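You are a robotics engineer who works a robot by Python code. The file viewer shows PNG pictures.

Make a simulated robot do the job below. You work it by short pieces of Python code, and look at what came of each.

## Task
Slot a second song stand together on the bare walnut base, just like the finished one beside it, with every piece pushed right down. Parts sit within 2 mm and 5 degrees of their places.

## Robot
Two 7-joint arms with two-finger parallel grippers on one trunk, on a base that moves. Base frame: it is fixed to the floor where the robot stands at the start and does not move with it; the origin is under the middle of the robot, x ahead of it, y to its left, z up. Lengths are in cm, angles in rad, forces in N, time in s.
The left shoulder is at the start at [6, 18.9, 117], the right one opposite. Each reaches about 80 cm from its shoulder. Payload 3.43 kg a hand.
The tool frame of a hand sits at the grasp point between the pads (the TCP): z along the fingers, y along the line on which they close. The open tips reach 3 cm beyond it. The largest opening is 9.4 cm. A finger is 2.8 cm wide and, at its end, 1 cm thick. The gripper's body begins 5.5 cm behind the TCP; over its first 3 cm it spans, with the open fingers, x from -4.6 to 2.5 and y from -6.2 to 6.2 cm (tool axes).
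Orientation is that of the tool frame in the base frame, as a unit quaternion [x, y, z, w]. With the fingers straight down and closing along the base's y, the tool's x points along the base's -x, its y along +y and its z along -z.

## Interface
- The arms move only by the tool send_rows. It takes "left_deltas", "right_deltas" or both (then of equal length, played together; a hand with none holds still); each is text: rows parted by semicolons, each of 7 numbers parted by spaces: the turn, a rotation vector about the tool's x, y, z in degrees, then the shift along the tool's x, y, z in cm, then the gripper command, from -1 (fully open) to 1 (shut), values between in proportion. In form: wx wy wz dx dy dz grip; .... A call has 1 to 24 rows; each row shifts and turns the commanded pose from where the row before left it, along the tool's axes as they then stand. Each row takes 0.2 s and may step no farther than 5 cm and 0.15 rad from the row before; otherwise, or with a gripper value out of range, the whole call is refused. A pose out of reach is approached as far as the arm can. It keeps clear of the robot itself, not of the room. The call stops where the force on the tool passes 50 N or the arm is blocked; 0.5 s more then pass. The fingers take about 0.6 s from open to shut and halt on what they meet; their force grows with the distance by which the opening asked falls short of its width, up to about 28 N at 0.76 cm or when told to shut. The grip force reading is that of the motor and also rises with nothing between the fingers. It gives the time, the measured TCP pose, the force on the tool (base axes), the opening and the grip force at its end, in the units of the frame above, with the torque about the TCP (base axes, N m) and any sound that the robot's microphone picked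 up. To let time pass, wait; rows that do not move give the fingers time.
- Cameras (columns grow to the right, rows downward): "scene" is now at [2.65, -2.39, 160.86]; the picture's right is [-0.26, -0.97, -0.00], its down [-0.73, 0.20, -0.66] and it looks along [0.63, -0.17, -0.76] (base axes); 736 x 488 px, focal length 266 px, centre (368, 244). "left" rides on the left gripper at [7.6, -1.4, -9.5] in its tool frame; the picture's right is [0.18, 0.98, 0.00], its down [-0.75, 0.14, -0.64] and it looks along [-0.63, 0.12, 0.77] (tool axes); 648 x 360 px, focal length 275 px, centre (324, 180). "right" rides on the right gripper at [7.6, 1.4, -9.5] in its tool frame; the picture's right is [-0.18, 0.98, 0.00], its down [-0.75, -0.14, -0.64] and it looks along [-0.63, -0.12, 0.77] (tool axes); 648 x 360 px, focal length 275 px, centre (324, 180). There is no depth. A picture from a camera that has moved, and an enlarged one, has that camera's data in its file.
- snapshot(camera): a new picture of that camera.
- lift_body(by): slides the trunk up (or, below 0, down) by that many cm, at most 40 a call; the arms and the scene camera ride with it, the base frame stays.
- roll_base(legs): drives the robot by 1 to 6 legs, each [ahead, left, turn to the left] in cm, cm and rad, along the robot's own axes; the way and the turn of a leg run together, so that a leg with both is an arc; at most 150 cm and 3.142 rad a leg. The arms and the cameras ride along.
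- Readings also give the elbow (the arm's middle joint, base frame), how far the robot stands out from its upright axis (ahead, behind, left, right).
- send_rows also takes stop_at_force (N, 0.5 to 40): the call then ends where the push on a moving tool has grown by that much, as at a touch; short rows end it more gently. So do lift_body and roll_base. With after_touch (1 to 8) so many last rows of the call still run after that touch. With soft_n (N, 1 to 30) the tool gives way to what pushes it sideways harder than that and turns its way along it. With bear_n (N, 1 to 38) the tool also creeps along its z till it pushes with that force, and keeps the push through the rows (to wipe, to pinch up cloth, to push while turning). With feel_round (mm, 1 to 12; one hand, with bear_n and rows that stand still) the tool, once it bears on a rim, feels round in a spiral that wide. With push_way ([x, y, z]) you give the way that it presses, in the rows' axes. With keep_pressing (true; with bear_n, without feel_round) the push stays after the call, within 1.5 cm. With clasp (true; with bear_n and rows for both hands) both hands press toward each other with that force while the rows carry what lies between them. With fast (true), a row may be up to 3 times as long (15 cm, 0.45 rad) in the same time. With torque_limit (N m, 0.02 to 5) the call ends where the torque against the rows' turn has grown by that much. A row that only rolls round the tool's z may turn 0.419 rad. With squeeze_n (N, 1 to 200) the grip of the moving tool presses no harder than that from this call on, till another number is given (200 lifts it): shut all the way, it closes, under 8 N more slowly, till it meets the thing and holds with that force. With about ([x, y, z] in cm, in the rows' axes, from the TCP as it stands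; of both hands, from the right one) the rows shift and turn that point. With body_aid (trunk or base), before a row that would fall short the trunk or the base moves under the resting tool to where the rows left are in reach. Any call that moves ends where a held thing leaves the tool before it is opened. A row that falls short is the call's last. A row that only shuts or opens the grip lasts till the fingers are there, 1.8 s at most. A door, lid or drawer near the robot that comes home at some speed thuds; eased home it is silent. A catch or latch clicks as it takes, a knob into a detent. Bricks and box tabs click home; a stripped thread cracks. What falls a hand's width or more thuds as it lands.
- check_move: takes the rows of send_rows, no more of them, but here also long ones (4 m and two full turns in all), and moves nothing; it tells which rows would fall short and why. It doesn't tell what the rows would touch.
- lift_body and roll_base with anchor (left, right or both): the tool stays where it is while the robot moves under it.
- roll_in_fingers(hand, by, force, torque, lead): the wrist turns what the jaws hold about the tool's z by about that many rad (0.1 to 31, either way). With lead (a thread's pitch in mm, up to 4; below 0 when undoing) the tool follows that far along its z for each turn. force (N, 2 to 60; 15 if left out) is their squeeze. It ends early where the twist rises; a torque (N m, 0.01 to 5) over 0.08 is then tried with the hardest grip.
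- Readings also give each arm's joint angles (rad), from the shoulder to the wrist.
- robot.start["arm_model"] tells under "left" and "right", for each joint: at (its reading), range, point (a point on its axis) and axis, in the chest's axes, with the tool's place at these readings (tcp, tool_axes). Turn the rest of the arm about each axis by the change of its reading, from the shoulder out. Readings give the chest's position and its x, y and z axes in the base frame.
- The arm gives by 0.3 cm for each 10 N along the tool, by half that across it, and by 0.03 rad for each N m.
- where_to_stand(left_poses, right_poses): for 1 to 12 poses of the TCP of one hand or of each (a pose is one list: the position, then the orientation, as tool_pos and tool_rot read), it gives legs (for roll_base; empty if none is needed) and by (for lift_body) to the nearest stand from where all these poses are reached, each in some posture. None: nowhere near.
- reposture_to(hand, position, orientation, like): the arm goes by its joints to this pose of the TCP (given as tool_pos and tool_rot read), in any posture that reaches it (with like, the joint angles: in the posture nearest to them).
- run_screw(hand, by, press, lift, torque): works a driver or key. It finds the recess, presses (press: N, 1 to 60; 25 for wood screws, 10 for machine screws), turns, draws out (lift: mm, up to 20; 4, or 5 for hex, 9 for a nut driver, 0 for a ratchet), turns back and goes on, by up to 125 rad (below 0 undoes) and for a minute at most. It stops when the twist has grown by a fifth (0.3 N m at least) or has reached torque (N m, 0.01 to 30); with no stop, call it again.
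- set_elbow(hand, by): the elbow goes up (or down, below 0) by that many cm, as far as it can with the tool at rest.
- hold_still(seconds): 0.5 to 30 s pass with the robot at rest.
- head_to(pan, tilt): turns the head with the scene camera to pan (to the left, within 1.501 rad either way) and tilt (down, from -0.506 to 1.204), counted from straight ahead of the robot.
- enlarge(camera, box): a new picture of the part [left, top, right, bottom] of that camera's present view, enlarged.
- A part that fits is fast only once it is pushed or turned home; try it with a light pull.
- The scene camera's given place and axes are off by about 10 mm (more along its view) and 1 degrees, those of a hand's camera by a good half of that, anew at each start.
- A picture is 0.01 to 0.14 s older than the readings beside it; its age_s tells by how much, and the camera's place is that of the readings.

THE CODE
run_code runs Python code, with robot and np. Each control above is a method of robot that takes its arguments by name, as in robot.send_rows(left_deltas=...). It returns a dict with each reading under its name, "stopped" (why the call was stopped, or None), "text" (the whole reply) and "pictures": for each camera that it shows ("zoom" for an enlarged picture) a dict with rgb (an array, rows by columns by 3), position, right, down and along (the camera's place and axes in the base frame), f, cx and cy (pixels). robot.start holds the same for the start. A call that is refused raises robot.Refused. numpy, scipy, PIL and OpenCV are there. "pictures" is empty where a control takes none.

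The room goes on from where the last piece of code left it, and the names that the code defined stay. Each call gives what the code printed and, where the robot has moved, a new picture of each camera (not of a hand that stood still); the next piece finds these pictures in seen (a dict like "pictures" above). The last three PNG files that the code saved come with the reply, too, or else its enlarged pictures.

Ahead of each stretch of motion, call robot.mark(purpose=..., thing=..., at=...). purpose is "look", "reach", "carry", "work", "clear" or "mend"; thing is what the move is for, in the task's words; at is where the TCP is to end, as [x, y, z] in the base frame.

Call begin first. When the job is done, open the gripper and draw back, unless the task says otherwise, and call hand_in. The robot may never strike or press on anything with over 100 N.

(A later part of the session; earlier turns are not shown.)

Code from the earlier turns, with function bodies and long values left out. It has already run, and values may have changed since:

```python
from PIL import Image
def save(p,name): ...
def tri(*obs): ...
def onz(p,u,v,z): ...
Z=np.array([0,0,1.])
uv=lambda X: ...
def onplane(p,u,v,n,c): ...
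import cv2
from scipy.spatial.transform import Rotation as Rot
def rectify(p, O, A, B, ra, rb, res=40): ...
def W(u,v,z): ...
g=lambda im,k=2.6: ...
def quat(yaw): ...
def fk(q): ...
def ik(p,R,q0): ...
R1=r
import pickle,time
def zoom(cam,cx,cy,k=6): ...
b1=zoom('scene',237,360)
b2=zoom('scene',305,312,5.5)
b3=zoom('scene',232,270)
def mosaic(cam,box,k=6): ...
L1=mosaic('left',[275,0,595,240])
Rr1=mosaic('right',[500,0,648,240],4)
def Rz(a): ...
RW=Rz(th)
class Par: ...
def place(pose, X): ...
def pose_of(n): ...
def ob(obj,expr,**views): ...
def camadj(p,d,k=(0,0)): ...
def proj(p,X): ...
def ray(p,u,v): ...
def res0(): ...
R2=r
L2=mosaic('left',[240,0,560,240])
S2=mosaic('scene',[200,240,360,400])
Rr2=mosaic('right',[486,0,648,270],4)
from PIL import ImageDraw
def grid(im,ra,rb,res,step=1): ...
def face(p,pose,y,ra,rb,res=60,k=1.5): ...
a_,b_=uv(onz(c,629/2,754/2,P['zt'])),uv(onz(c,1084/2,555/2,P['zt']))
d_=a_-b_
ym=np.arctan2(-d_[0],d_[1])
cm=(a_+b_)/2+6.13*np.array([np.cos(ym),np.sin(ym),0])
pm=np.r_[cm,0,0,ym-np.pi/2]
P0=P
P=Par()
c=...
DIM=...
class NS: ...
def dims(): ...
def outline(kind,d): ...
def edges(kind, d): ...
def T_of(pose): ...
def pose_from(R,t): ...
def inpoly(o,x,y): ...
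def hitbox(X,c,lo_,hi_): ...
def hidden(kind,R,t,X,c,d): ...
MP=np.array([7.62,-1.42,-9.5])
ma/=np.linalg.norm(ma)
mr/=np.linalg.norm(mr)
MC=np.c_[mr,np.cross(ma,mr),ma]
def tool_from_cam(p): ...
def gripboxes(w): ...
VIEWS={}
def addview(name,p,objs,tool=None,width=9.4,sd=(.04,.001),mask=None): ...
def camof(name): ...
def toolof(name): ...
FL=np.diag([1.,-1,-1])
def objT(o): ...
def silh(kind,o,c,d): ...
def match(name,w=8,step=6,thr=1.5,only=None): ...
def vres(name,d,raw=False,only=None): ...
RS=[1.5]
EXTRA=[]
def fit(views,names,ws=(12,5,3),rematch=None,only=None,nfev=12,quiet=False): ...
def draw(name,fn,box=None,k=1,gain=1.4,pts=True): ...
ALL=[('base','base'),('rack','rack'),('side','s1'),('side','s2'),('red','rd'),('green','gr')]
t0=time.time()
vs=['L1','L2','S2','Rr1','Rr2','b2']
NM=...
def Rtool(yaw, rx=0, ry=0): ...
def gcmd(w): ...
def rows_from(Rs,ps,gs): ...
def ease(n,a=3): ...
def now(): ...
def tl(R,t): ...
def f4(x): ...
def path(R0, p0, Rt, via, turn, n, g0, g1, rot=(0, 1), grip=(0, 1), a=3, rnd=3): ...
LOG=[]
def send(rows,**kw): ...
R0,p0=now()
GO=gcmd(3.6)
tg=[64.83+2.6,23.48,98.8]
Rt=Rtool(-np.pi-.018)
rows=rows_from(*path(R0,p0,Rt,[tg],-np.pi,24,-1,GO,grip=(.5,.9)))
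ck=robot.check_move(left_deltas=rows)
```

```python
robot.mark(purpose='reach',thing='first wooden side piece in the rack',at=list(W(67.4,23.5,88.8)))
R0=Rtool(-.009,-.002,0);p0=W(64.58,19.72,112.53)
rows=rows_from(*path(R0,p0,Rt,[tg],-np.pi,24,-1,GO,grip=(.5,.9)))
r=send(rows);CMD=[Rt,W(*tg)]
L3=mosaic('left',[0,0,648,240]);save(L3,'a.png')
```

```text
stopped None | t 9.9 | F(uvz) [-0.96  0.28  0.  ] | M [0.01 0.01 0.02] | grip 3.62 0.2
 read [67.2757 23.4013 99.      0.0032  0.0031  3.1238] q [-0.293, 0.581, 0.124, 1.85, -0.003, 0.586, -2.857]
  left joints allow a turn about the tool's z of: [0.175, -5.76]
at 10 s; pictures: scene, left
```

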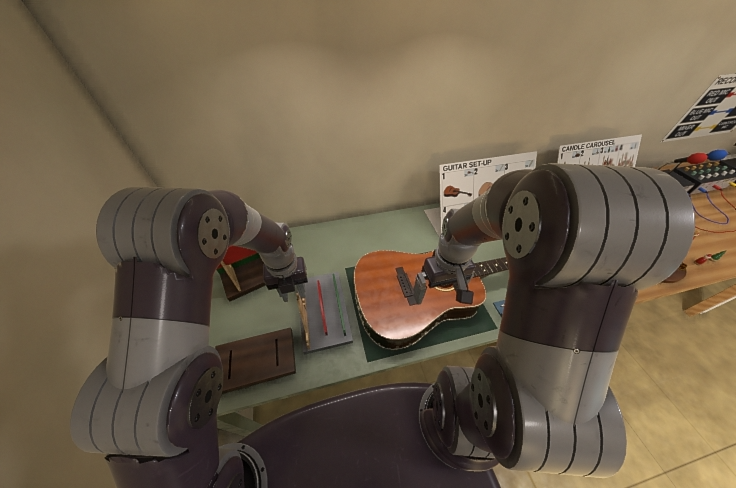

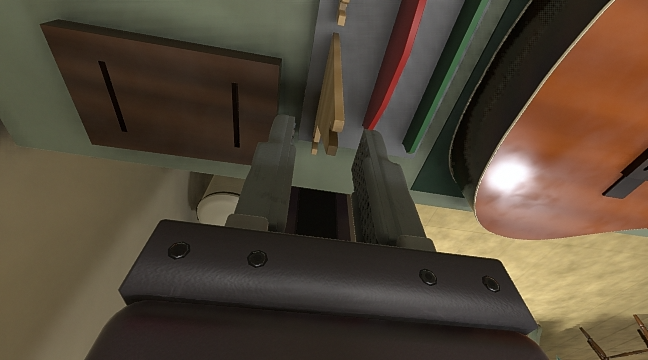

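```python
P.add('rack',np.r_[P['rack'][:2],P['zt'],0,0,P['rack'][2]],[3,3,2,1e-4,1e-4,.1])
addview('L3',L3,ALL,width=3.6)
def init(n,ws=(30,15,8),k=8,only=None):
    sd=P.sd['n_'+n].copy();P.sd['n_'+n]*=k;fit([n],['n_'+n],ws=ws,quiet=True,only=only);P.sd['n_'+n]=sd
init('L3',only=['base','rack']);print(P['n_L3'])
for n in VIEWS:P.sd['n_'+n][:]=[.06]*3+[.0018]*3
vs=['L1','L2','S2','Rr1','Rr2','b2','L3']
fit(vs,NM+['n_'+n for n in vs],ws=(7,4,3),nfev=8);P.show()
print(f4(tl(*tool_from_cam(L3))),f4(tl(*toolof('L3'))))
draw('L3','a.png',box=(200,0,3000,1100),k=.7)
G1=mosaic('left',[110,200,540,340],4);save(G1,'b.png')
```

```text
[-0.4   0.41  0.03  0.01  0.01  0.  ]
L1 {'base': (373, 0.23), 'rack': (127, 0.27), 's1': (150, 0.17), 's2': (148, 0.17), 'rd': (125, 0.47), 'gr': (65, 1.55)}
L2 {'base': (313, 0.13), 'rack': (129, 0.24), 's1': (128, 0.22), 's2': (140, 0.21), 'rd': (128, 0.15), 'gr': (61, 0.17)}
S2 {'base': (299, 0.11), 'rack': (164, 0.14), 's1': (73, 0.22), 's2': (14, 0.08), 'rd': (43, 0.19), 'gr': (60, 0.57)}
Rr1 {'rack': (75, 0.14), 's1': (18, 0.09), 's2': (104, 0.15), 'rd': (107, 0.11), 'gr': (74, 0.13)}
Rr2 {'base': (4, 0.19), 'rack': (82, 0.11), 's1': (97, 0.18), 's2': (165, 0.16), 'rd': (101, 0.09), 'gr': (55, 0.28)}
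b2 {'base': (81, 0.13), 'rack': (145, 0.16), 's1': (63, 0.17), 's2': (17, 0.07), 'rd': (39, 0.12), 'gr': (46, 0.48)}
L3 {'base': (120, 0.36), 'rack': (42, 0.45), 's1': (36, 1.11), 'rd': (2, 3.09), 'gr': (2, 2.75)}
cs [-0.5445 -0.0328  0.1084  0.0004  0.0018 -0.0131] +- [0.161  0.2099 0.3022 0.0017 0.0027 0.0029]
cl [ 0.0924  0.0623  0.0577  0.0022  0.0026 -0.0069] +- [0.0503 0.1823 0.2237 0.0013 0.0023 0.0027]
cr [-0.6144  0.0574  0.0241 -0.0106  0.0004  0.0076] +- [0.1332 0.2007 0.2459 0.0016 0.0025 0.0029]
zt [78.0121] +- [0.2992]
base [60.3186 39.9719  0.007 ] +- [0.0816 0.0843 0.0034]
rack [71.6669 17.6148 77.7627 -0.      0.     -0.0199] +- [0.0526 0.0504 0.2993 0.0001 0.0001 0.0034]
s1 [64.946  23.4806 77.8509 -0.004  -0.0006 -0.0211] +- [0.0466 0.0468 0.3071 0.001  0.0017 0.0035]
s2 [78.6548 23.1911 77.8745 -0.0047 -0.0013 -0.0215] +- [0.0644 0.0648 0.3077 0.001  0.0018 0.0034]
rd [71.6821 17.6355 76.016  -0.0005 -0.0005 -0.0206] +- [0.0512 0.0517 0.3187 0.0021 0.0012 0.0034]
gr [71.5554 11.9562 76.0921  0.0086 -0.001  -0.0205] +- [0.0571 0.0599 0.3466 0.0057 0.0013 0.0034]
bu [6.8405] +- [0.0224]
bv [11.3773] +- [0.0371]
su [4.1925] +- [0.014]
sv [6.7317] +- [0.0222]
sw [0.3415] +- [0.0024]
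ru [13.4932] +- [0.0433]
rv [7.7536] +- [0.0247]
t [0.2981] +- [0.0025]
L [6.2183] +- [0.0208]
H [15.4641] +- [0.096]
sT [2.227] +- [0.0285]
sB [4.7262] +- [0.0314]
sJ [-2.2878] +- [0.013]
hS [3.1768] +- [0.0848]
hB [1.5576] +- [0.0578]
nG [-4.9839] +- [0.0173]
nR [3.4946] +- [0.0285]
rL [9.8516] +- [0.0323]
rE [4.0181] +- [0.1235]
rA [7.3712] +- [0.124]
rN [6.3176] +- [0.1241]
gL [11.4047] +- [0.0371]
gH [4.6171] +- [0.184]
bev [0.034] +- [0.0081]
n_L1 [-0.0097 -0.0108 -0.0528 -0.0011 -0.0003 -0.0002] +- [0.0437 0.0419 0.0413 0.0012 0.0011 0.0011]
n_L2 [ 0.0181 -0.0261  0.0996  0.0006  0.0002  0.0019] +- [0.044  0.0431 0.0402 0.0012 0.0011 0.0011]
n_S2 [-0.0065  0.0093  0.0388 -0.     -0.0002  0.0003] +- [0.0534 0.0551 0.0503 0.0013 0.0013 0.0013]
n_Rr1 [-0.0284  0.0043 -0.0442 -0.0007  0.0004  0.0008] +- [0.0469 0.0515 0.0468 0.0013 0.0013 0.0013]
n_Rr2 [ 0.0103 -0.0026  0.0444 -0.0003 -0.0003 -0.0001] +- [0.0463 0.0512 0.0467 0.0013 0.0013 0.0013]
n_b2 [ 0.0011 -0.0097 -0.0385  0.0001  0.0002 -0.0006] +- [0.0535 0.0552 0.0504 0.0013 0.0013 0.0013]
n_L3 [-0.0056  0.0387 -0.0463  0.0006  0.0003 -0.0023] +- [0.0595 0.0546 0.0515 0.0014 0.0013 0.0012]
[67.2441 23.5562 98.8078  0.0045  0.0031  3.124 ] [67.2497 23.5588 98.8633  0.0058  0.0027  3.126 ]
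at 10 s; pictures: a.png, b.png
```

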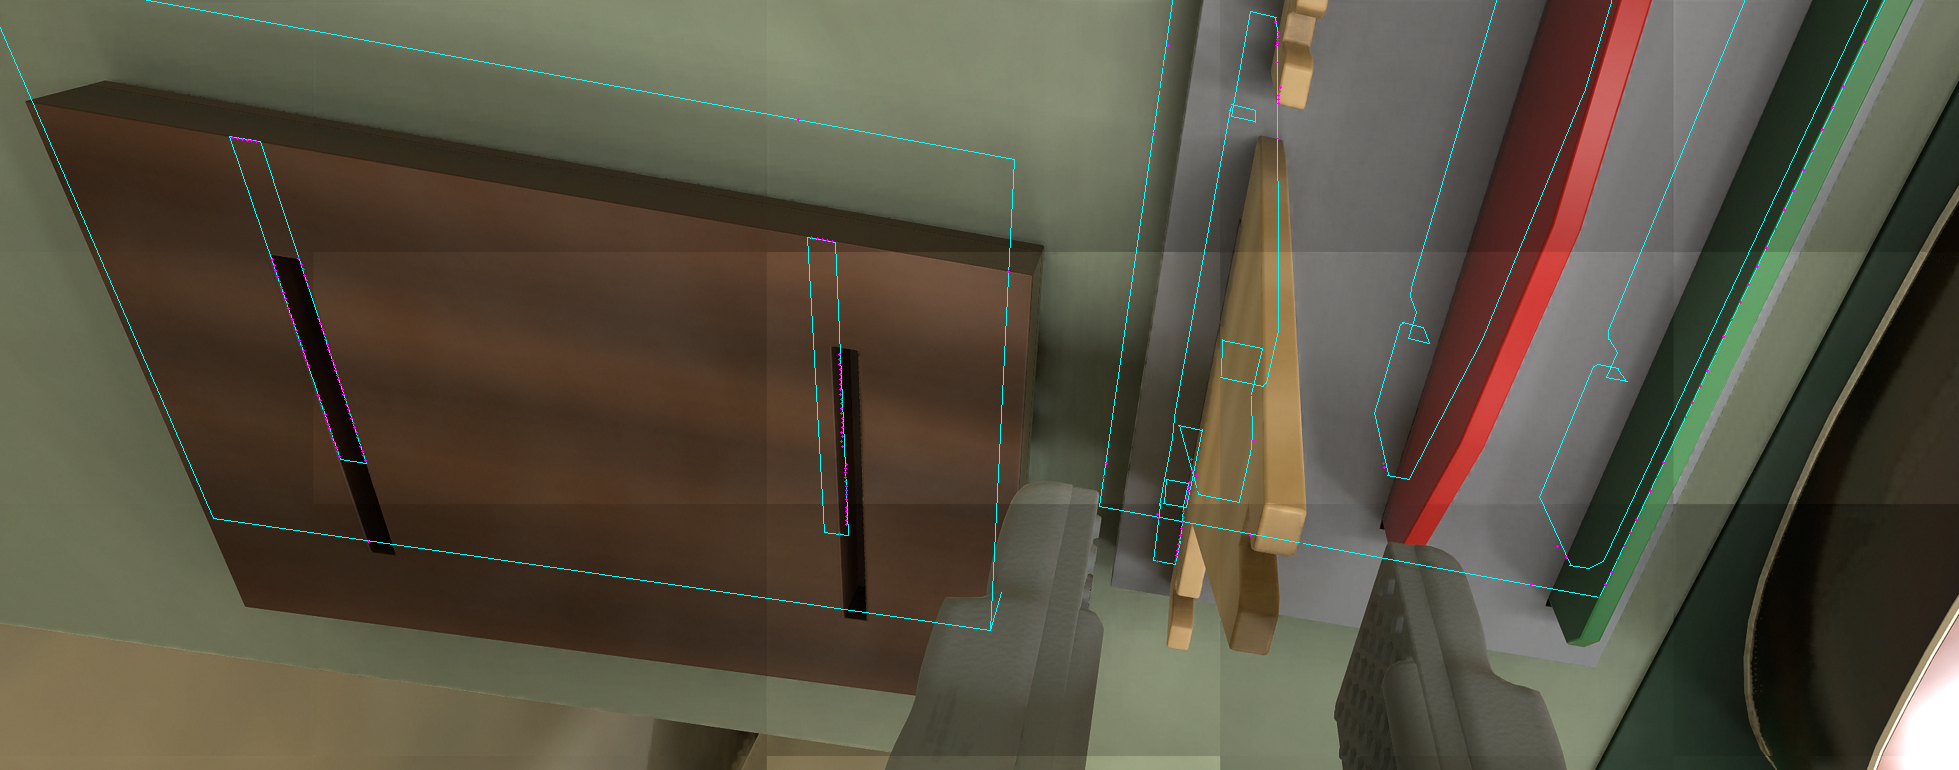

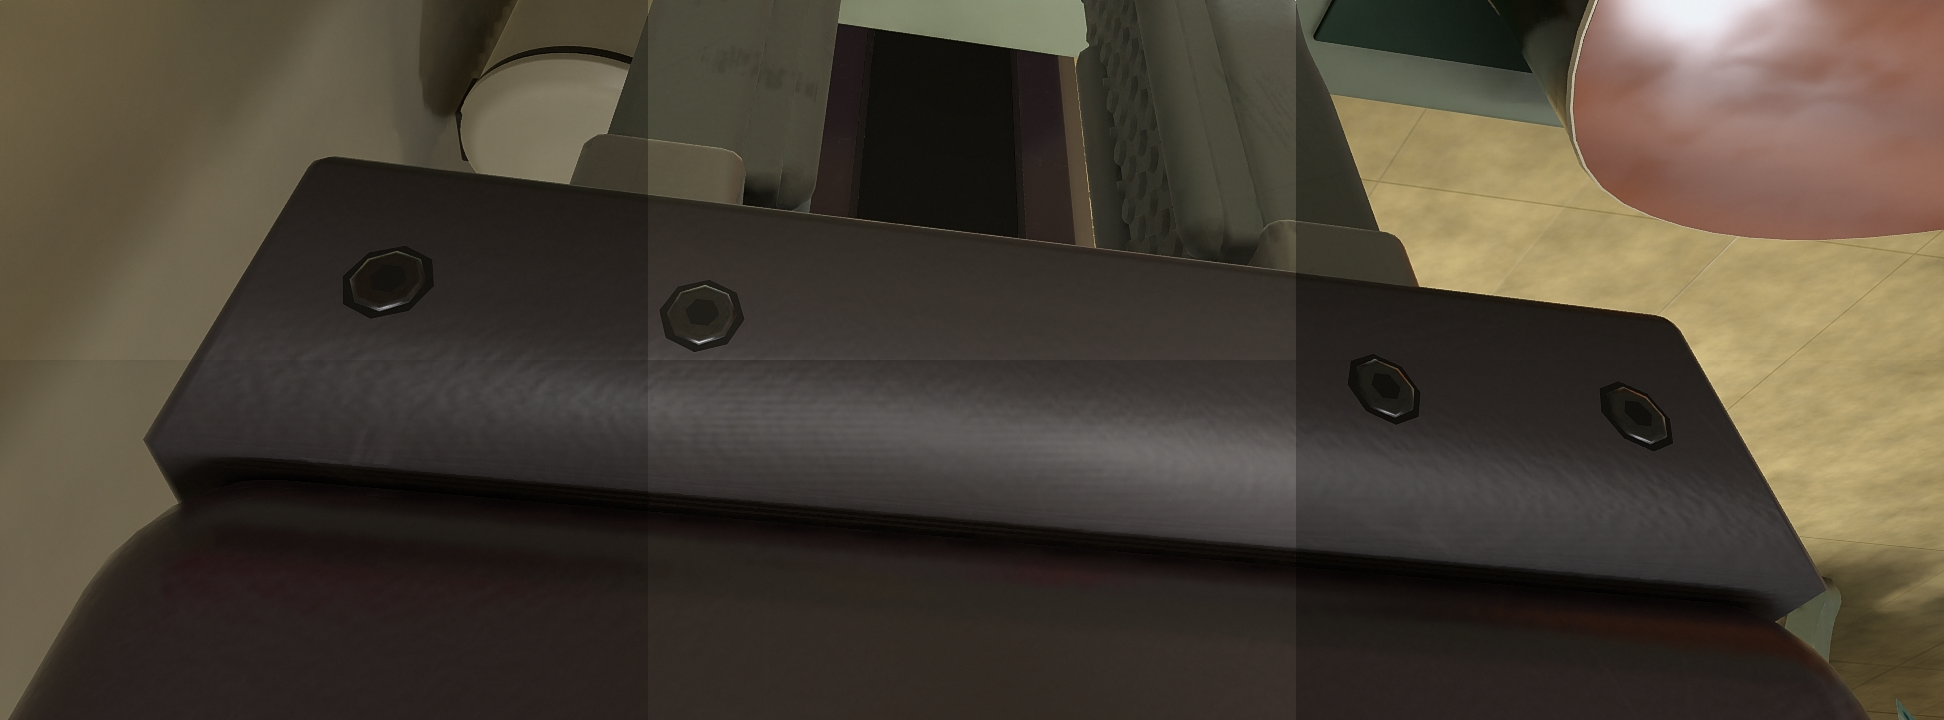

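```python
print({k:v for k,v in L3.items() if k!='rgb'});print({k:v for k,v in L2.items() if k!='rgb'})
def pnp(name,pts):
    d=dims()
    def f():
        c=camof(name);o=[]
        for obj,e,q in pts:
            R,t=objT(obj);o.append(proj(c,R@np.array(eval(e,{},d.__dict__),float)+t)-np.array(q))
        return np.concatenate(o)/2
    sd=P.sd['n_'+name].copy();P.sd['n_'+name]*=20;P.solve(f,['n_'+name]);P.sd['n_'+name]=sd;print(f4(P['n_'+name]),f()*2)
cv=lambda x,y:(x/.7+200,y/.7)
pnp('L3',[('base','bu,bv,0',cv(26,100)),('base','bu,-bv,0',cv(1032,275)),('base','-bu,bv,0',cv(245,606)),('rack','-ru,rv,0',cv(1112,585)),('rack','-ru,-rv,0',cv(1596,667)),('s1','sB,t,H',cv(1264,502)),('s1','sB,-t,H',cv(1306,509)),('base','su,-sv+sw,0',cv(832,346))])
fit(vs,NM+['n_'+n for n in vs],ws=(8,4,3),nfev=10);P.show()
print(f4(tl(*tool_from_cam(L3))),f4(tl(*toolof('L3'))))
draw('L3','a.png',box=(200,0,3000,1100),k=.7)
```

```text
{'position': array([ 74.8 , -25.15, 108.29]), 'right': array([-0.46, -0.89, -0.01]), 'down': array([-0.68,  0.35,  0.64]), 'along': array([-0.57,  0.3 , -0.77]), 'f': 1650.2, 'cx': 1944.0, 'cy': 1080.0, 'age_s': 0.089, 'cam': 'left'}
{'position': array([ 56.59, -19.41, 122.11]), 'right': array([ 0.45,  0.89, -0.  ]), 'down': array([ 0.69, -0.34,  0.64]), 'along': array([ 0.57, -0.29, -0.77]), 'f': 1650.2, 'cx': 516.0, 'cy': 1080.0, 'age_s': 0.099, 'cam': 'left'}
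[-0.6301 -1.9657 -1.0891  0.006   0.0088  0.0074] [ 0.39  0.15 -0.83 -5.82  1.12  0.84 -0.16  4.34 -0.94  1.02  0.41 -0.22  0.29  0.57 -1.08 -4.39]
L1 {'base': (372, 0.14), 'rack': (127, 0.24), 's1': (162, 0.25), 's2': (158, 0.18), 'rd': (127, 0.3), 'gr': (67, 1.43)}
L2 {'base': (314, 0.15), 'rack': (131, 0.24), 's1': (141, 0.32), 's2': (157, 0.25), 'rd': (127, 0.11), 'gr': (61, 0.13)}
S2 {'base': (298, 0.14), 'rack': (169, 0.17), 's1': (81, 0.15), 's2': (21, 0.1), 'rd': (49, 0.12), 'gr': (60, 0.59)}
Rr1 {'rack': (75, 0.08), 's1': (17, 0.07), 's2': (104, 0.17), 'rd': (109, 0.2), 'gr': (73, 0.14)}
Rr2 {'base': (3, 1.08), 'rack': (83, 0.1), 's1': (97, 0.14), 's2': (160, 0.26), 'rd': (100, 0.1), 'gr': (55, 0.17)}
b2 {'base': (81, 0.1), 'rack': (146, 0.14), 's1': (70, 0.18), 's2': (20, 0.07), 'rd': (42, 0.11), 'gr': (51, 0.54)}
L3 {'base': (443, 0.16), 'rack': (111, 0.35), 's1': (205, 0.31), 's2': (52, 0.25), 'rd': (130, 0.15), 'gr': (54, 0.16)}
cs [ 0.0901  0.1889  0.0282 -0.0029 -0.0005 -0.0108] +- [0.1546 0.2047 0.2912 0.0016 0.0026 0.0029]
cl [-0.2104 -0.4962 -0.764   0.0043  0.0065 -0.0024] +- [0.0517 0.1813 0.2221 0.0011 0.0023 0.0027]
cr [-0.8288 -0.2204 -0.7042 -0.0066  0.0039  0.0096] +- [0.1252 0.1996 0.2447 0.0015 0.0025 0.0028]
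zt [79.1296] +- [0.2947]
base [59.2492 39.3516  0.0046] +- [0.0785 0.0755 0.0034]
rack [70.447  17.3156 78.7221  0.     -0.     -0.0207] +- [0.047  0.0455 0.2951 0.0001 0.0001 0.0034]
s1 [63.8245 23.0887 78.7297 -0.0001  0.0025 -0.0208] +- [0.0427 0.0431 0.2953 0.0006 0.0016 0.0034]
s2 [77.3339 22.802  78.7224 -0.      0.0014 -0.021 ] +- [0.0559 0.0584 0.2956 0.0007 0.0016 0.0034]
rd [70.4562 17.3233 76.9297  0.0013  0.0006 -0.0209] +- [0.0458 0.0466 0.3156 0.0016 0.0011 0.0034]
gr [70.3394 11.719  76.9862  0.0085 -0.0001 -0.021 ] +- [0.0526 0.0533 0.3434 0.0044 0.001  0.0034]
bu [6.7428] +- [0.0198]
bv [11.2387] +- [0.0333]
su [4.1418] +- [0.0124]
sv [6.6518] +- [0.0197]
sw [0.335] +- [0.0021]
ru [13.2813] +- [0.0391]
rv [7.6561] +- [0.0224]
t [0.2993] +- [0.0019]
L [6.1311] +- [0.0186]
H [15.3845] +- [0.0486]
sT [2.231] +- [0.0207]
sB [4.6579] +- [0.0261]
sJ [-2.2631] +- [0.0112]
hS [3.279] +- [0.0213]
hB [1.5947] +- [0.0513]
nG [-4.9245] +- [0.0147]
nR [3.4397] +- [0.0234]
rL [9.7058] +- [0.0293]
rE [4.047] +- [0.1235]
rA [7.3474] +- [0.1237]
rN [6.2795] +- [0.1239]
gL [11.2342] +- [0.0329]
gH [4.6247] +- [0.184]
bev [0.0422] +- [0.0066]
n_L1 [ 0.0211  0.0666 -0.1199 -0.0011 -0.0006 -0.0014] +- [0.0434 0.0418 0.0409 0.0011 0.0011 0.0011]
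n_L2 [-0.0143  0.047  -0.0095  0.0007 -0.0004  0.0007] +- [0.0437 0.0429 0.04   0.0011 0.0011 0.0011]
n_S2 [ 0.0195 -0.0028  0.0161 -0.0001  0.      0.0003] +- [0.053  0.0546 0.0499 0.0013 0.0013 0.0013]
n_Rr1 [ 0.0148 -0.0008 -0.0426 -0.0006  0.0004  0.0006] +- [0.0465 0.0512 0.0466 0.0013 0.0013 0.0013]
n_Rr2 [-0.0392 -0.0057  0.0356 -0.     -0.      0.0003] +- [0.046  0.0509 0.0465 0.0013 0.0013 0.0013]
n_b2 [-0.0186  0.0047 -0.016   0.     -0.     -0.0006] +- [0.0531 0.0546 0.0499 0.0013 0.0013 0.0013]
n_L3 [-0.0131 -0.1282  0.1217  0.0008  0.0015  0.0005] +- [0.0595 0.0542 0.051  0.0012 0.0012 0.0011]
[67.2441 23.5562 98.8078  0.0045  0.0031  3.124 ] [67.2717 23.5558 98.626   0.0032  0.002   3.1246]
at 10 s; pictures: a.png
```

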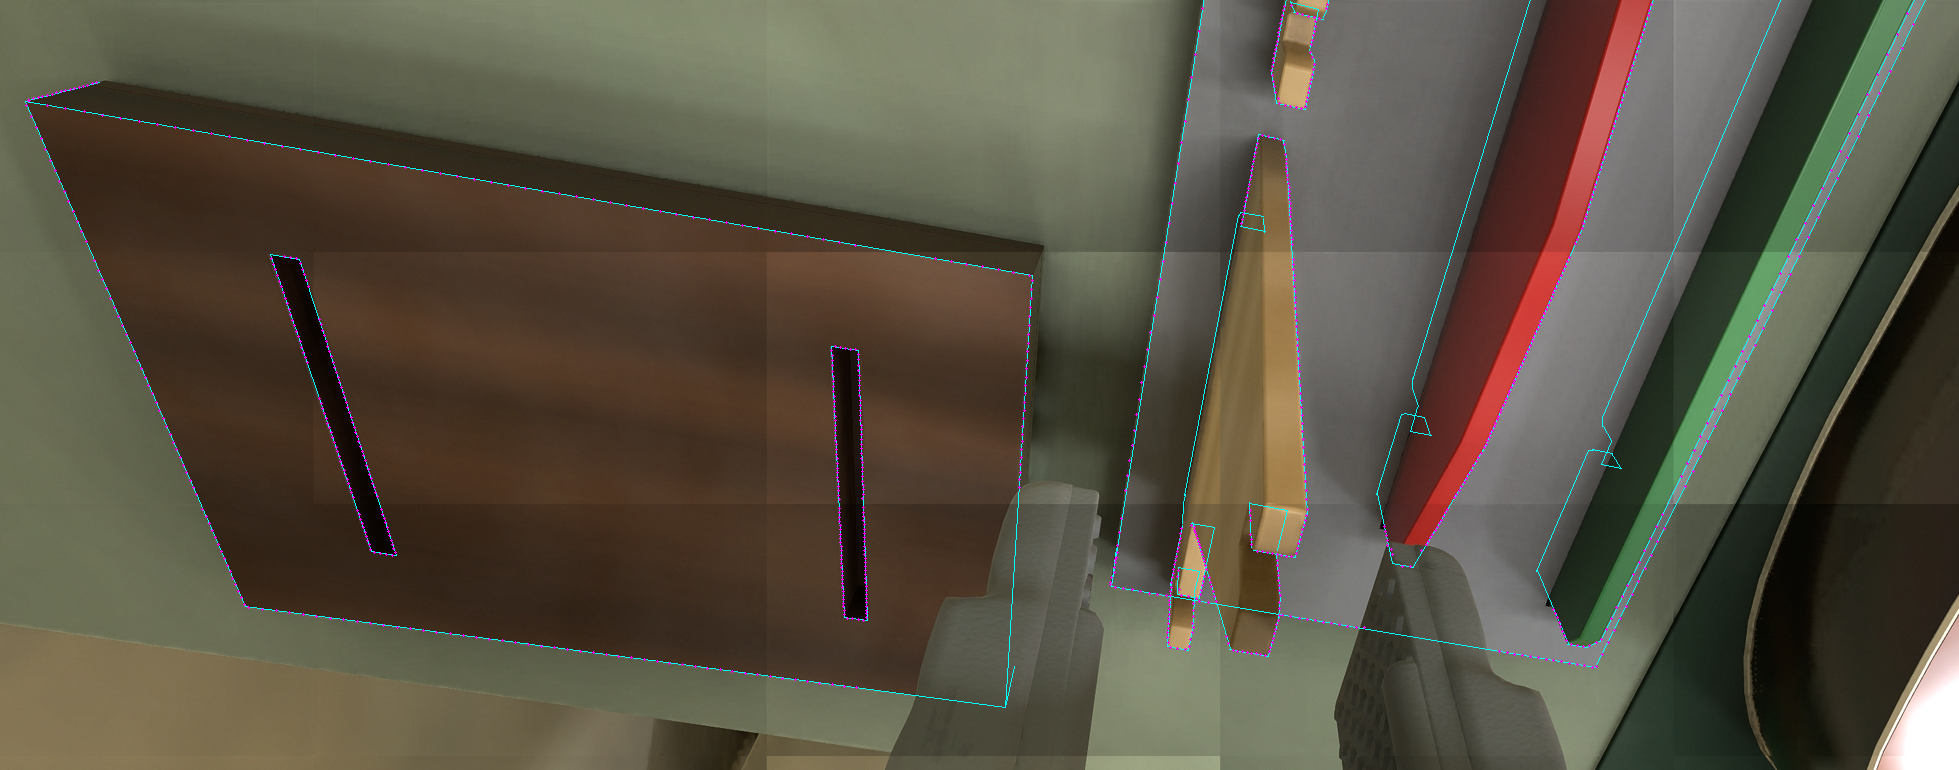

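```python
def crop(p,x,y,h=40,k=6,gain=2.0):
    x0,y0=int(max(0,x-h)),int(max(0,y-h));I=Image.fromarray(g(p['rgb'][y0:y0+2*h,x0:x0+2*h],gain)).resize((2*h*k,2*h*k),Image.BICUBIC);D=ImageDraw.Draw(I)
    a,b=(x-x0)*k,(y-y0)*k;D.line([a-8,b,a+8,b],fill=(255,0,0));D.line([a,b-8,a,b+8],fill=(255,0,0));D.text((2,2),'%d,%d'%(x0,y0),fill=(255,255,0));return np.array(I)
TIP=[(L2,1,4.7,(1057,825)),(L2,-1,4.7,(953,1053)),(L3,1,1.8,cv(1385,540)),(L3,-1,1.8,cv(1333,717)),(L3,1,-1.8,cv(1100,489))]
Image.fromarray(np.hstack([crop(p,*q,h=32) for p,_,_,q in TIP])).save('a.png')
P.add('fx',1.1,.3);P.add('fz',3,.05);P.add('fy',0,.06);P.add('scr',[1.9,2,3.8,-6.5],[.3,1,1,1])
def toolcam(p):
    q=dict(p);q['position']=MP;q['right'],q['down'],q['along']=MC.T;return camadj(q,P['cl'])
def tipres():
    o=[(proj(toolcam(p),[s*P['fx'],y+np.sign(y)*P['fy'],P['fz']])-np.array(q))/3 for p,s,y,q in TIP]
    x,y1,y2,z=P['scr'];c=toolcam(G1)
    o+=[(proj(c,[x,y,z])-np.array(q))/1. for y,q in zip((-y2,-y1,y1,y2),[(388.5,282),(702,316),(1384.5,389),(1636.5,416)])]
    return np.concatenate(o)
EXTRA[:]=[tipres]
for n in NM:
    if n in DIM and n not in('bev',):P.m[n]=P.v[n].copy();P.sd[n][:]=max(.05,.15*abs(P[n]))
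NM+=['fx','fz','fy','scr']
fit(vs,NM+['n_'+n for n in vs],ws=(3,),nfev=15);P.show();print(tipres())
print(f4(tl(*tool_from_cam(L3))),f4(tl(*toolof('L3'))))
```

```text
L1 {'base': (371, 0.14), 'rack': (127, 0.23), 's1': (167, 0.29), 's2': (158, 0.19), 'rd': (127, 0.32), 'gr': (67, 1.45)}
L2 {'base': (314, 0.15), 'rack': (131, 0.23), 's1': (140, 0.31), 's2': (159, 0.23), 'rd': (127, 0.12), 'gr': (61, 0.14)}
S2 {'base': (298, 0.14), 'rack': (168, 0.17), 's1': (83, 0.14), 's2': (21, 0.1), 'rd': (49, 0.11), 'gr': (60, 0.58)}
Rr1 {'rack': (75, 0.08), 's1': (17, 0.1), 's2': (105, 0.17), 'rd': (109, 0.22), 'gr': (73, 0.13)}
Rr2 {'base': (3, 0.97), 'rack': (83, 0.11), 's1': (97, 0.14), 's2': (160, 0.25), 'rd': (100, 0.13), 'gr': (55, 0.19)}
b2 {'base': (81, 0.1), 'rack': (146, 0.15), 's1': (68, 0.18), 's2': (20, 0.07), 'rd': (42, 0.13), 'gr': (51, 0.55)}
L3 {'base': (444, 0.15), 'rack': (110, 0.31), 's1': (207, 0.32), 's2': (52, 0.24), 'rd': (129, 0.16), 'gr': (54, 0.15)}
cs [ 0.0042 -0.1852 -0.1625 -0.0029 -0.0005 -0.0108] +- [0.1178 0.1124 0.2071 0.0016 0.0019 0.0019]
cl [-0.1667 -0.0449 -1.1453  0.0039  0.0064 -0.0026] +- [0.0259 0.0401 0.0866 0.0011 0.0015 0.0011]
cr [-0.676   0.1932 -1.106  -0.0065  0.004   0.0098] +- [0.1163 0.0986 0.1114 0.0015 0.0018 0.002 ]
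zt [79.8636] +- [0.1128]
base [59.2851 39.2765  0.0045] +- [0.0566 0.0726 0.0019]
rack [70.4341 17.3324 79.4595  0.     -0.     -0.0207] +- [0.0463 0.0424 0.1136 0.0001 0.0001 0.0019]
s1 [63.8393 23.0824 79.4566 -0.0002  0.0022 -0.0209] +- [0.0414 0.042  0.1142 0.0006 0.0016 0.0019]
s2 [77.2909 22.7955 79.4458 -0.0002  0.0014 -0.0211] +- [0.055  0.0483 0.1149 0.0007 0.0016 0.002 ]
rd [70.4441 17.3403 77.5886  0.0012  0.0006 -0.021 ] +- [0.0451 0.0436 0.4622 0.0016 0.0011 0.0019]
gr [70.3277 11.7594 77.5735  0.0082 -0.     -0.021 ] +- [0.0474 0.0506 0.6624 0.0044 0.001  0.0019]
bu [6.7145] +- [0.0193]
bv [11.1906] +- [0.0325]
su [4.1245] +- [0.0121]
sv [6.6233] +- [0.0192]
sw [0.3335] +- [0.0021]
ru [13.225] +- [0.0381]
rv [7.624] +- [0.0218]
t [0.2977] +- [0.0019]
L [6.103] +- [0.0182]
H [15.3329] +- [0.0474]
sT [2.2308] +- [0.0211]
sB [4.6436] +- [0.0264]
sJ [-2.2501] +- [0.0111]
hS [3.2796] +- [0.021]
hB [1.6813] +- [0.0832]
nG [-4.9019] +- [0.0143]
nR [3.4324] +- [0.0238]
rL [9.665] +- [0.0286]
rE [4.1144] +- [0.4512]
rA [7.4024] +- [0.4512]
rN [6.3305] +- [0.4513]
gL [11.1882] +- [0.0321]
gH [4.7613] +- [0.6555]
bev [0.0409] +- [0.0066]
fx [1.4376] +- [0.0167]
fz [3.0201] +- [0.0492]
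fy [0.0845] +- [0.0191]
scr [ 2.4159  2.2105  4.0274 -6.4417] +- [0.0571 0.0257 0.0462 0.0745]
n_L1 [ 0.0133  0.0251 -0.1259 -0.0005 -0.0006 -0.0012] +- [0.0387 0.0402 0.0407 0.0011 0.001  0.001 ]
n_L2 [-0.046   0.0002 -0.0175  0.0013 -0.0005  0.0009] +- [0.0375 0.0409 0.0396 0.0011 0.001  0.001 ]
n_S2 [ 0.0197 -0.0065  0.0151 -0.0001  0.0001  0.0002] +- [0.0533 0.0545 0.0499 0.0013 0.0013 0.0013]
n_Rr1 [ 0.0273  0.004  -0.0438 -0.0006  0.0004  0.0006] +- [0.0464 0.051  0.0463 0.0013 0.0013 0.0013]
n_Rr2 [-0.0472  0.0017  0.0328 -0.     -0.0001  0.0002] +- [0.046  0.0507 0.0463 0.0013 0.0013 0.0013]
n_b2 [-0.0196  0.0046 -0.0155  0.     -0.0001 -0.0005] +- [0.0534 0.0545 0.0499 0.0013 0.0013 0.0013]
n_L3 [-0.0521 -0.1605  0.0578  0.001   0.0017  0.0008] +- [0.0432 0.0534 0.048  0.0012 0.0011 0.001 ]
[-0.4  -0.31 -1.93  2.02  2.    0.35  0.46 -2.11  0.78  1.01 -0.28  0.51  0.19 -0.    0.24 -0.19 -0.27 -0.37]
[67.2441 23.5562 98.8078  0.0045  0.0031  3.124 ] [67.3327 23.6036 98.6524  0.0029  0.0018  3.1245]
at 10 s; pictures: a.png
```

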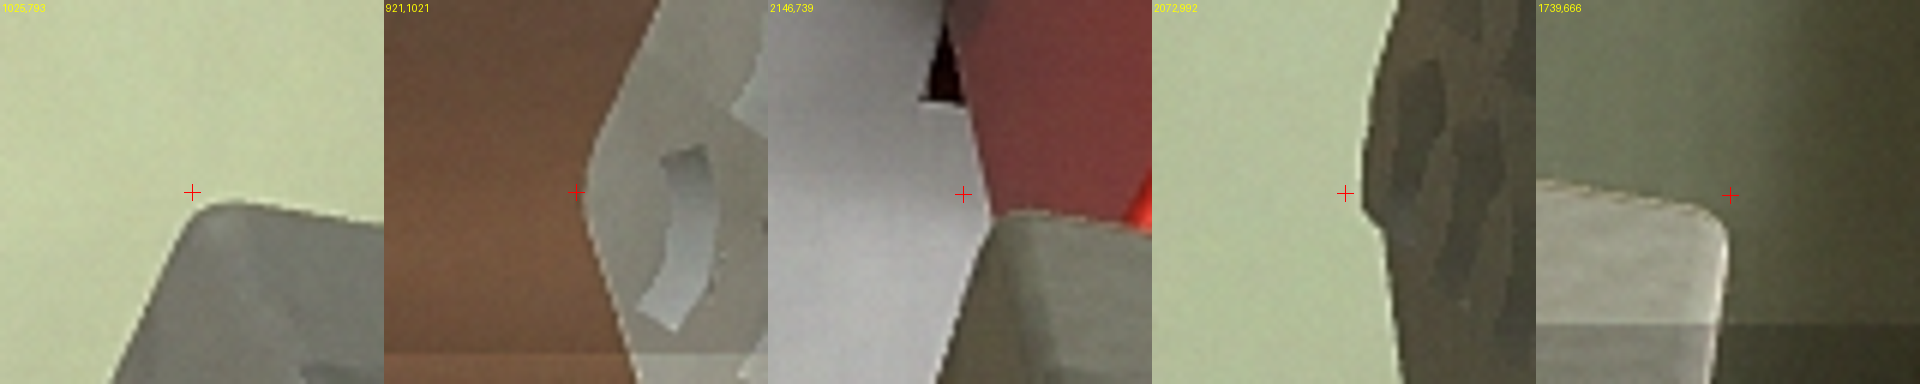

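```python
def grasp_pose(obj,s,h,flip):
    R,t=objT(obj);yaw=pose_of(obj)[5]
    return Rtool(yaw+(-np.pi if flip else 0)),R@np.array([s,0,h])+t
Rg,pg=grasp_pose('s1',2.2,10.35,True);R0,p0=toolof('L3');print(uv(pg))
robot.mark(purpose='reach',thing='first wooden side piece in the rack',at=list(pg))
rows=rows_from(*path(R0,p0,Rg,[uv(pg)+[0,0,3],uv(pg)],0,7,GO,GO))+'; 0 0 0 0 0 0 1'
r=send(rows)
L4=mosaic('left',[0,0,540,180]);Rr4=mosaic('right',[486,0,648,270],4)
Image.fromarray(L4['rgb']).resize((1944,648)).save('a.png')
```

```text
[66.06 23.04 89.8 ]
stopped None | t 12.5 | F(uvz) [-0.26  1.18 -0.6 ] | M [ 0.06 -0.03 -0.05] | grip 0.93 28.4
 read [65.8981 22.7546 90.09    0.0012 -0.0038  3.1238] q [-0.319, 0.737, 0.232, 1.82, -0.01, 0.346, -2.822]
  left joints allow a turn about the tool's z of: [0.175, -5.76]
at 13 s; pictures: scene, left, a.png
```

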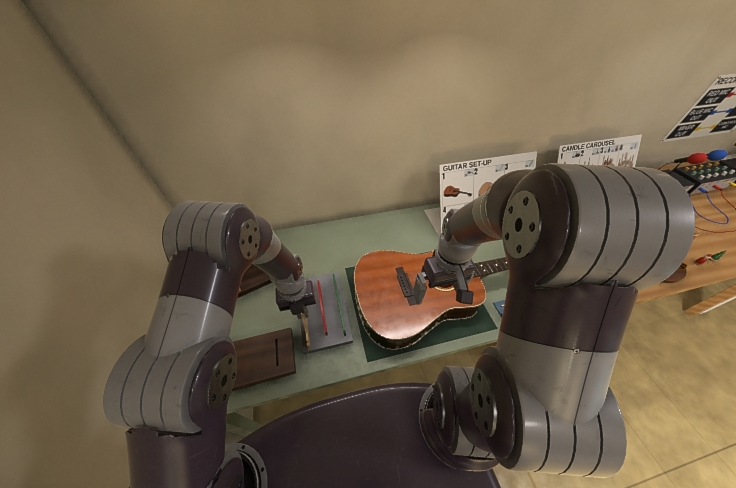

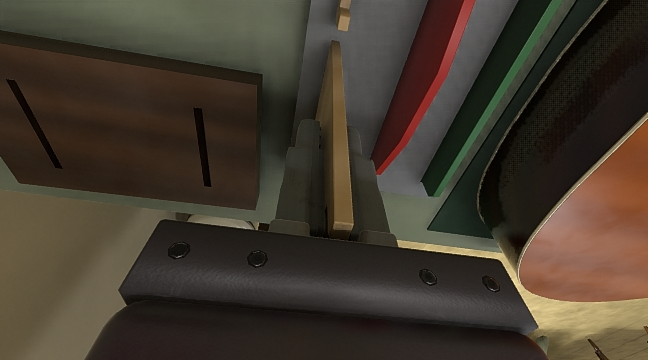

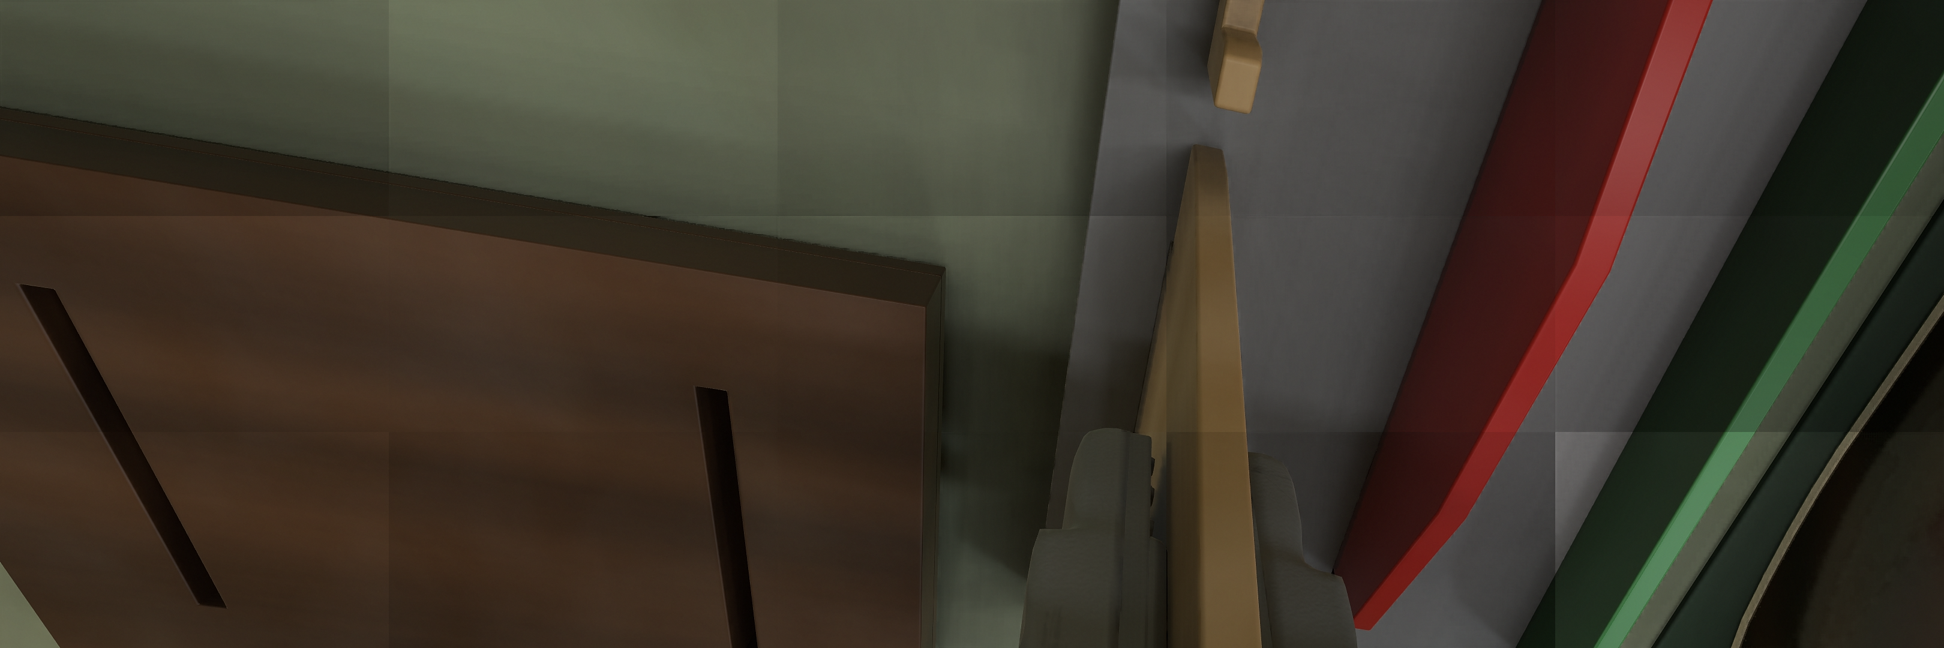

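```python
P.add('h1',[-2.2,0,-10.4,0,0,0],[.3,.1,.3,.01,.01,.01])
REST=lambda *ex:[o for o in ALL if o[1] not in ex]
addview('L4',L4,REST('s1')+[('side',('h1','L4'))],width=.9,sd=(.08,.002))
addview('Rr4',Rr4,REST('s1')+[('side',('h1','L4'))],tool=tool_from_cam(L4),width=.9,sd=(.08,.002),mask=lambda x,y:y>595+1.15*x)
READ={'L1':R1,'L2':R2,'L3':LOG[0],'L4':LOG[1]}
def readres(ns=None):
    o=[]
    for n,rr in READ.items():
        if ns is not None and n not in ns:continue
        R,t=toolof(n);o+=[(t-np.array(rr['left_tool_pos']))/.1,Rot.from_matrix(R@Rot.from_quat(rr['left_tool_rot']).as_matrix().T).as_rotvec()/.0025]
    return np.concatenate(o)
EXTRA[:]=[]
init('L4',only=['base','rack','rd','gr'],ws=(25,12,6));init('Rr4',only=['rack','rd','gr','s2'],ws=(10,5))
fit(['L4','Rr4'],['h1'],ws=(25,12,6),only=[('h1','L4')],quiet=True)
for n in VIEWS:P.sd['n_'+n][:]=[.1]*3+[.002]*3
EXTRA[:]=[tipres,readres]
vs=['L2','S2','Rr2','L3','L4','Rr4']
fit(vs,NM+['h1']+['n_'+n for n in vs],ws=(4,3),nfev=8);P.show(['cl','zt','base','rack','s1','s2','h1','t','sv','n_L2','n_L3','n_L4','n_Rr2','n_Rr4'])
for n in('L2','L3','L4'):print(n,f4(tl(*tool_from_cam(VIEWS[n]['p']))),f4(tl(*toolof(n))))
print(f4(pose_from(*objT(('h1','L4')))))
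draw('L4','a.png',box=(1000,0,2900,1080));draw('Rr4','b.png')
```

```text
L2 {'base': (313, 0.19), 'rack': (131, 0.37), 's1': (129, 0.38), 's2': (142, 0.27), 'rd': (128, 0.13), 'gr': (60, 0.15)}
S2 {'base': (299, 0.14), 'rack': (168, 0.22), 's1': (73, 0.17), 's2': (14, 0.06), 'rd': (47, 0.18), 'gr': (61, 0.62)}
Rr2 {'base': (3, 0.51), 'rack': (83, 0.09), 's1': (98, 0.15), 's2': (162, 0.18), 'rd': (101, 0.15), 'gr': (55, 0.14)}
L3 {'base': (442, 0.12), 'rack': (109, 0.38), 's1': (170, 0.46), 's2': (36, 0.28), 'rd': (125, 0.16), 'gr': (55, 0.21)}
L4 {'base': (339, 0.25), 'rack': (24, 0.52), 'rd': (120, 0.35), 'gr': (30, 0.34), 'h1': (56, 0.31), 's2': (42, 0.13)}
Rr4 {'rack': (83, 0.07), 's2': (164, 0.19), 'rd': (101, 0.16), 'gr': (55, 0.1), 'h1': (86, 0.16), 'base': (3, 0.52)}
cl [-0.1577 -0.0543 -1.03    0.0044  0.0063 -0.0025] +- [0.0249 0.0386 0.0862 0.001  0.0014 0.0011]
zt [80.1287] +- [0.1031]
base [59.3118 39.0603  0.0036] +- [0.0584 0.068  0.0018]
rack [70.3756 17.2462 79.7368  0.     -0.     -0.0217] +- [0.0486 0.0453 0.1033 0.0001 0.0001 0.0018]
s1 [63.8236 22.9611 79.7361 -0.0009  0.0022 -0.022 ] +- [0.046  0.0435 0.1963 0.0006 0.0016 0.0019]
s2 [77.1853 22.6633 79.7136 -0.0012  0.0024 -0.0225] +- [0.0555 0.048  0.1964 0.0009 0.0017 0.0019]
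h1 [ -2.2152  -0.0021 -10.2173  -0.0007   0.0079  -0.0035] +- [0.0423 0.0322 0.1869 0.0016 0.0033 0.004 ]
t [0.2948] +- [0.002]
sv [6.5789] +- [0.0188]
n_L2 [-0.1245  0.0411 -0.1122  0.0013 -0.0012  0.0012] +- [0.048  0.0584 0.0599 0.0011 0.001  0.0009]
n_L3 [ 0.0509 -0.0302 -0.0658  0.      0.0017  0.0014] +- [0.0431 0.047  0.044  0.001  0.0009 0.0009]
n_L4 [ 0.0319 -0.0701  0.1239 -0.0009  0.     -0.0012] +- [0.0433 0.0506 0.0489 0.001  0.0009 0.0009]
n_Rr2 [-0.1077  0.0474 -0.044  -0.0007  0.0001  0.0007] +- [0.0712 0.0761 0.0723 0.0014 0.0014 0.0014]
n_Rr4 [ 0.0654 -0.0316  0.0166  0.0001  0.0004  0.0005] +- [0.0712 0.0764 0.0723 0.0015 0.0014 0.0015]
L2 [ 64.5388  19.7893 112.6058  -0.004   -0.0002  -0.0064] [ 64.511   19.6436 112.7085  -0.0043   0.0011  -0.0081]
L3 [67.2441 23.5562 98.8078  0.0045  0.0031  3.124 ] [67.3208 23.4964 98.8381  0.0023  0.0027  3.124 ]
L4 [66.0087 22.9248 90.0958  0.0014 -0.0056  3.1226] [65.9807 22.8876 89.9627  0.002  -0.0045  3.1236]
[63.8122 22.9457 79.7356  0.0014  0.0034 -0.0215]
at 13 s; pictures: a.png, b.png
```

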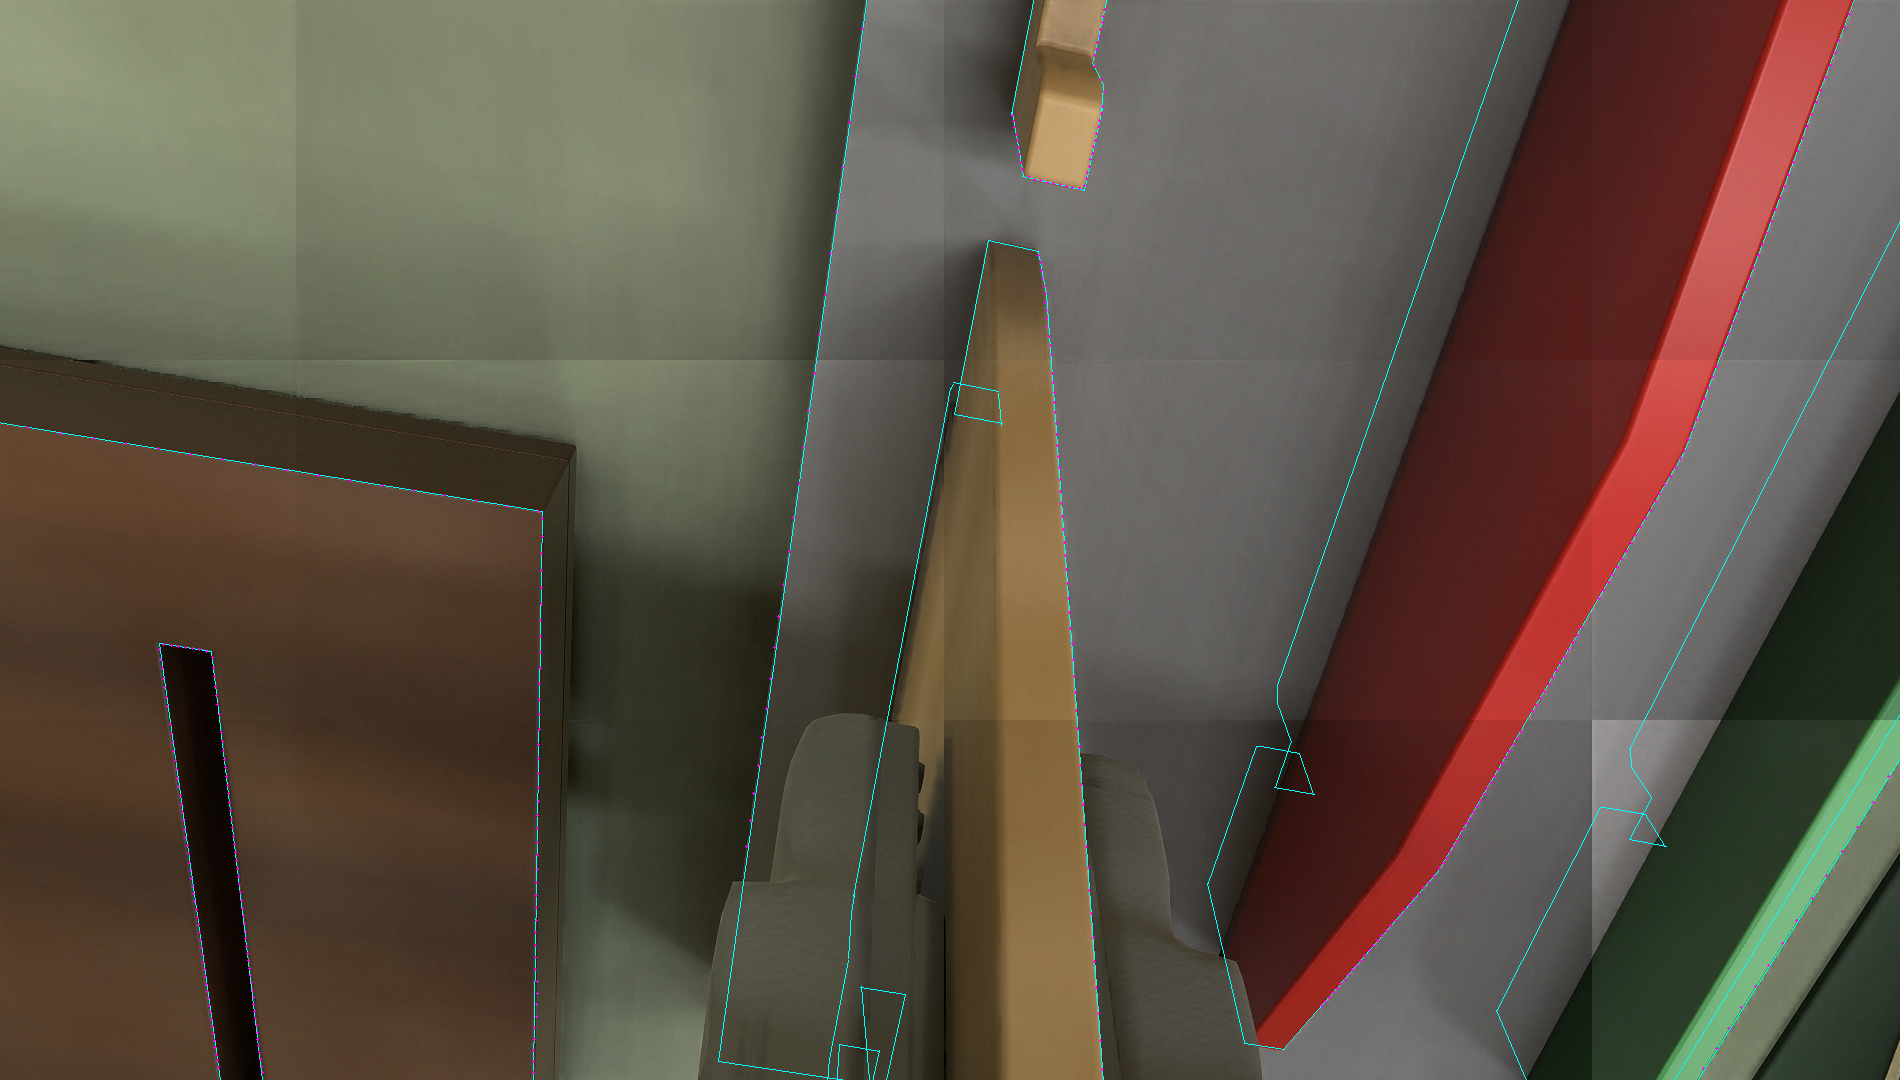

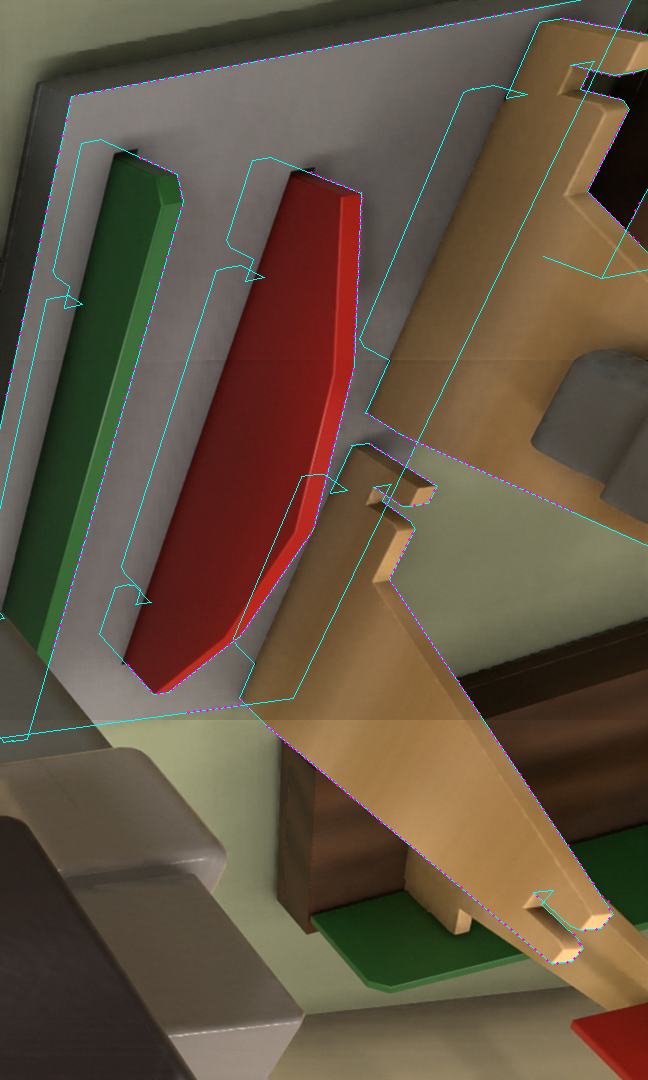

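```python
robot.mark(purpose='carry',thing='first wooden side piece to the right slot of the bare base',at=list(W(57.1,32.5,90.4)))
R0,p0=toolof('L4')
rows=rows_from(*path(R0,p0,R0,[uv(p0)+[0,0,3.6]],0,5,1,1,a=2))
r=send(rows)
L5=mosaic('left',[0,0,540,180]);Rr5=mosaic('right',[540,0,648,180],6)
save(Rr5,'a.png')
```

```text
stopped None | t 14.0 | F(uvz) [-0.38  0.34 -1.1 ] | M [ 0.   -0.02 -0.01] | grip 0.93 28.0
 read [66.0441 22.7267 93.73   -0.0032 -0.0031  3.1212] q [-0.316, 0.653, 0.202, 1.85, 0.007, 0.429, -2.843]
  left joints allow a turn about the tool's z of: [0.175, -5.76]
at 14 s; pictures: scene, left, a.png
```

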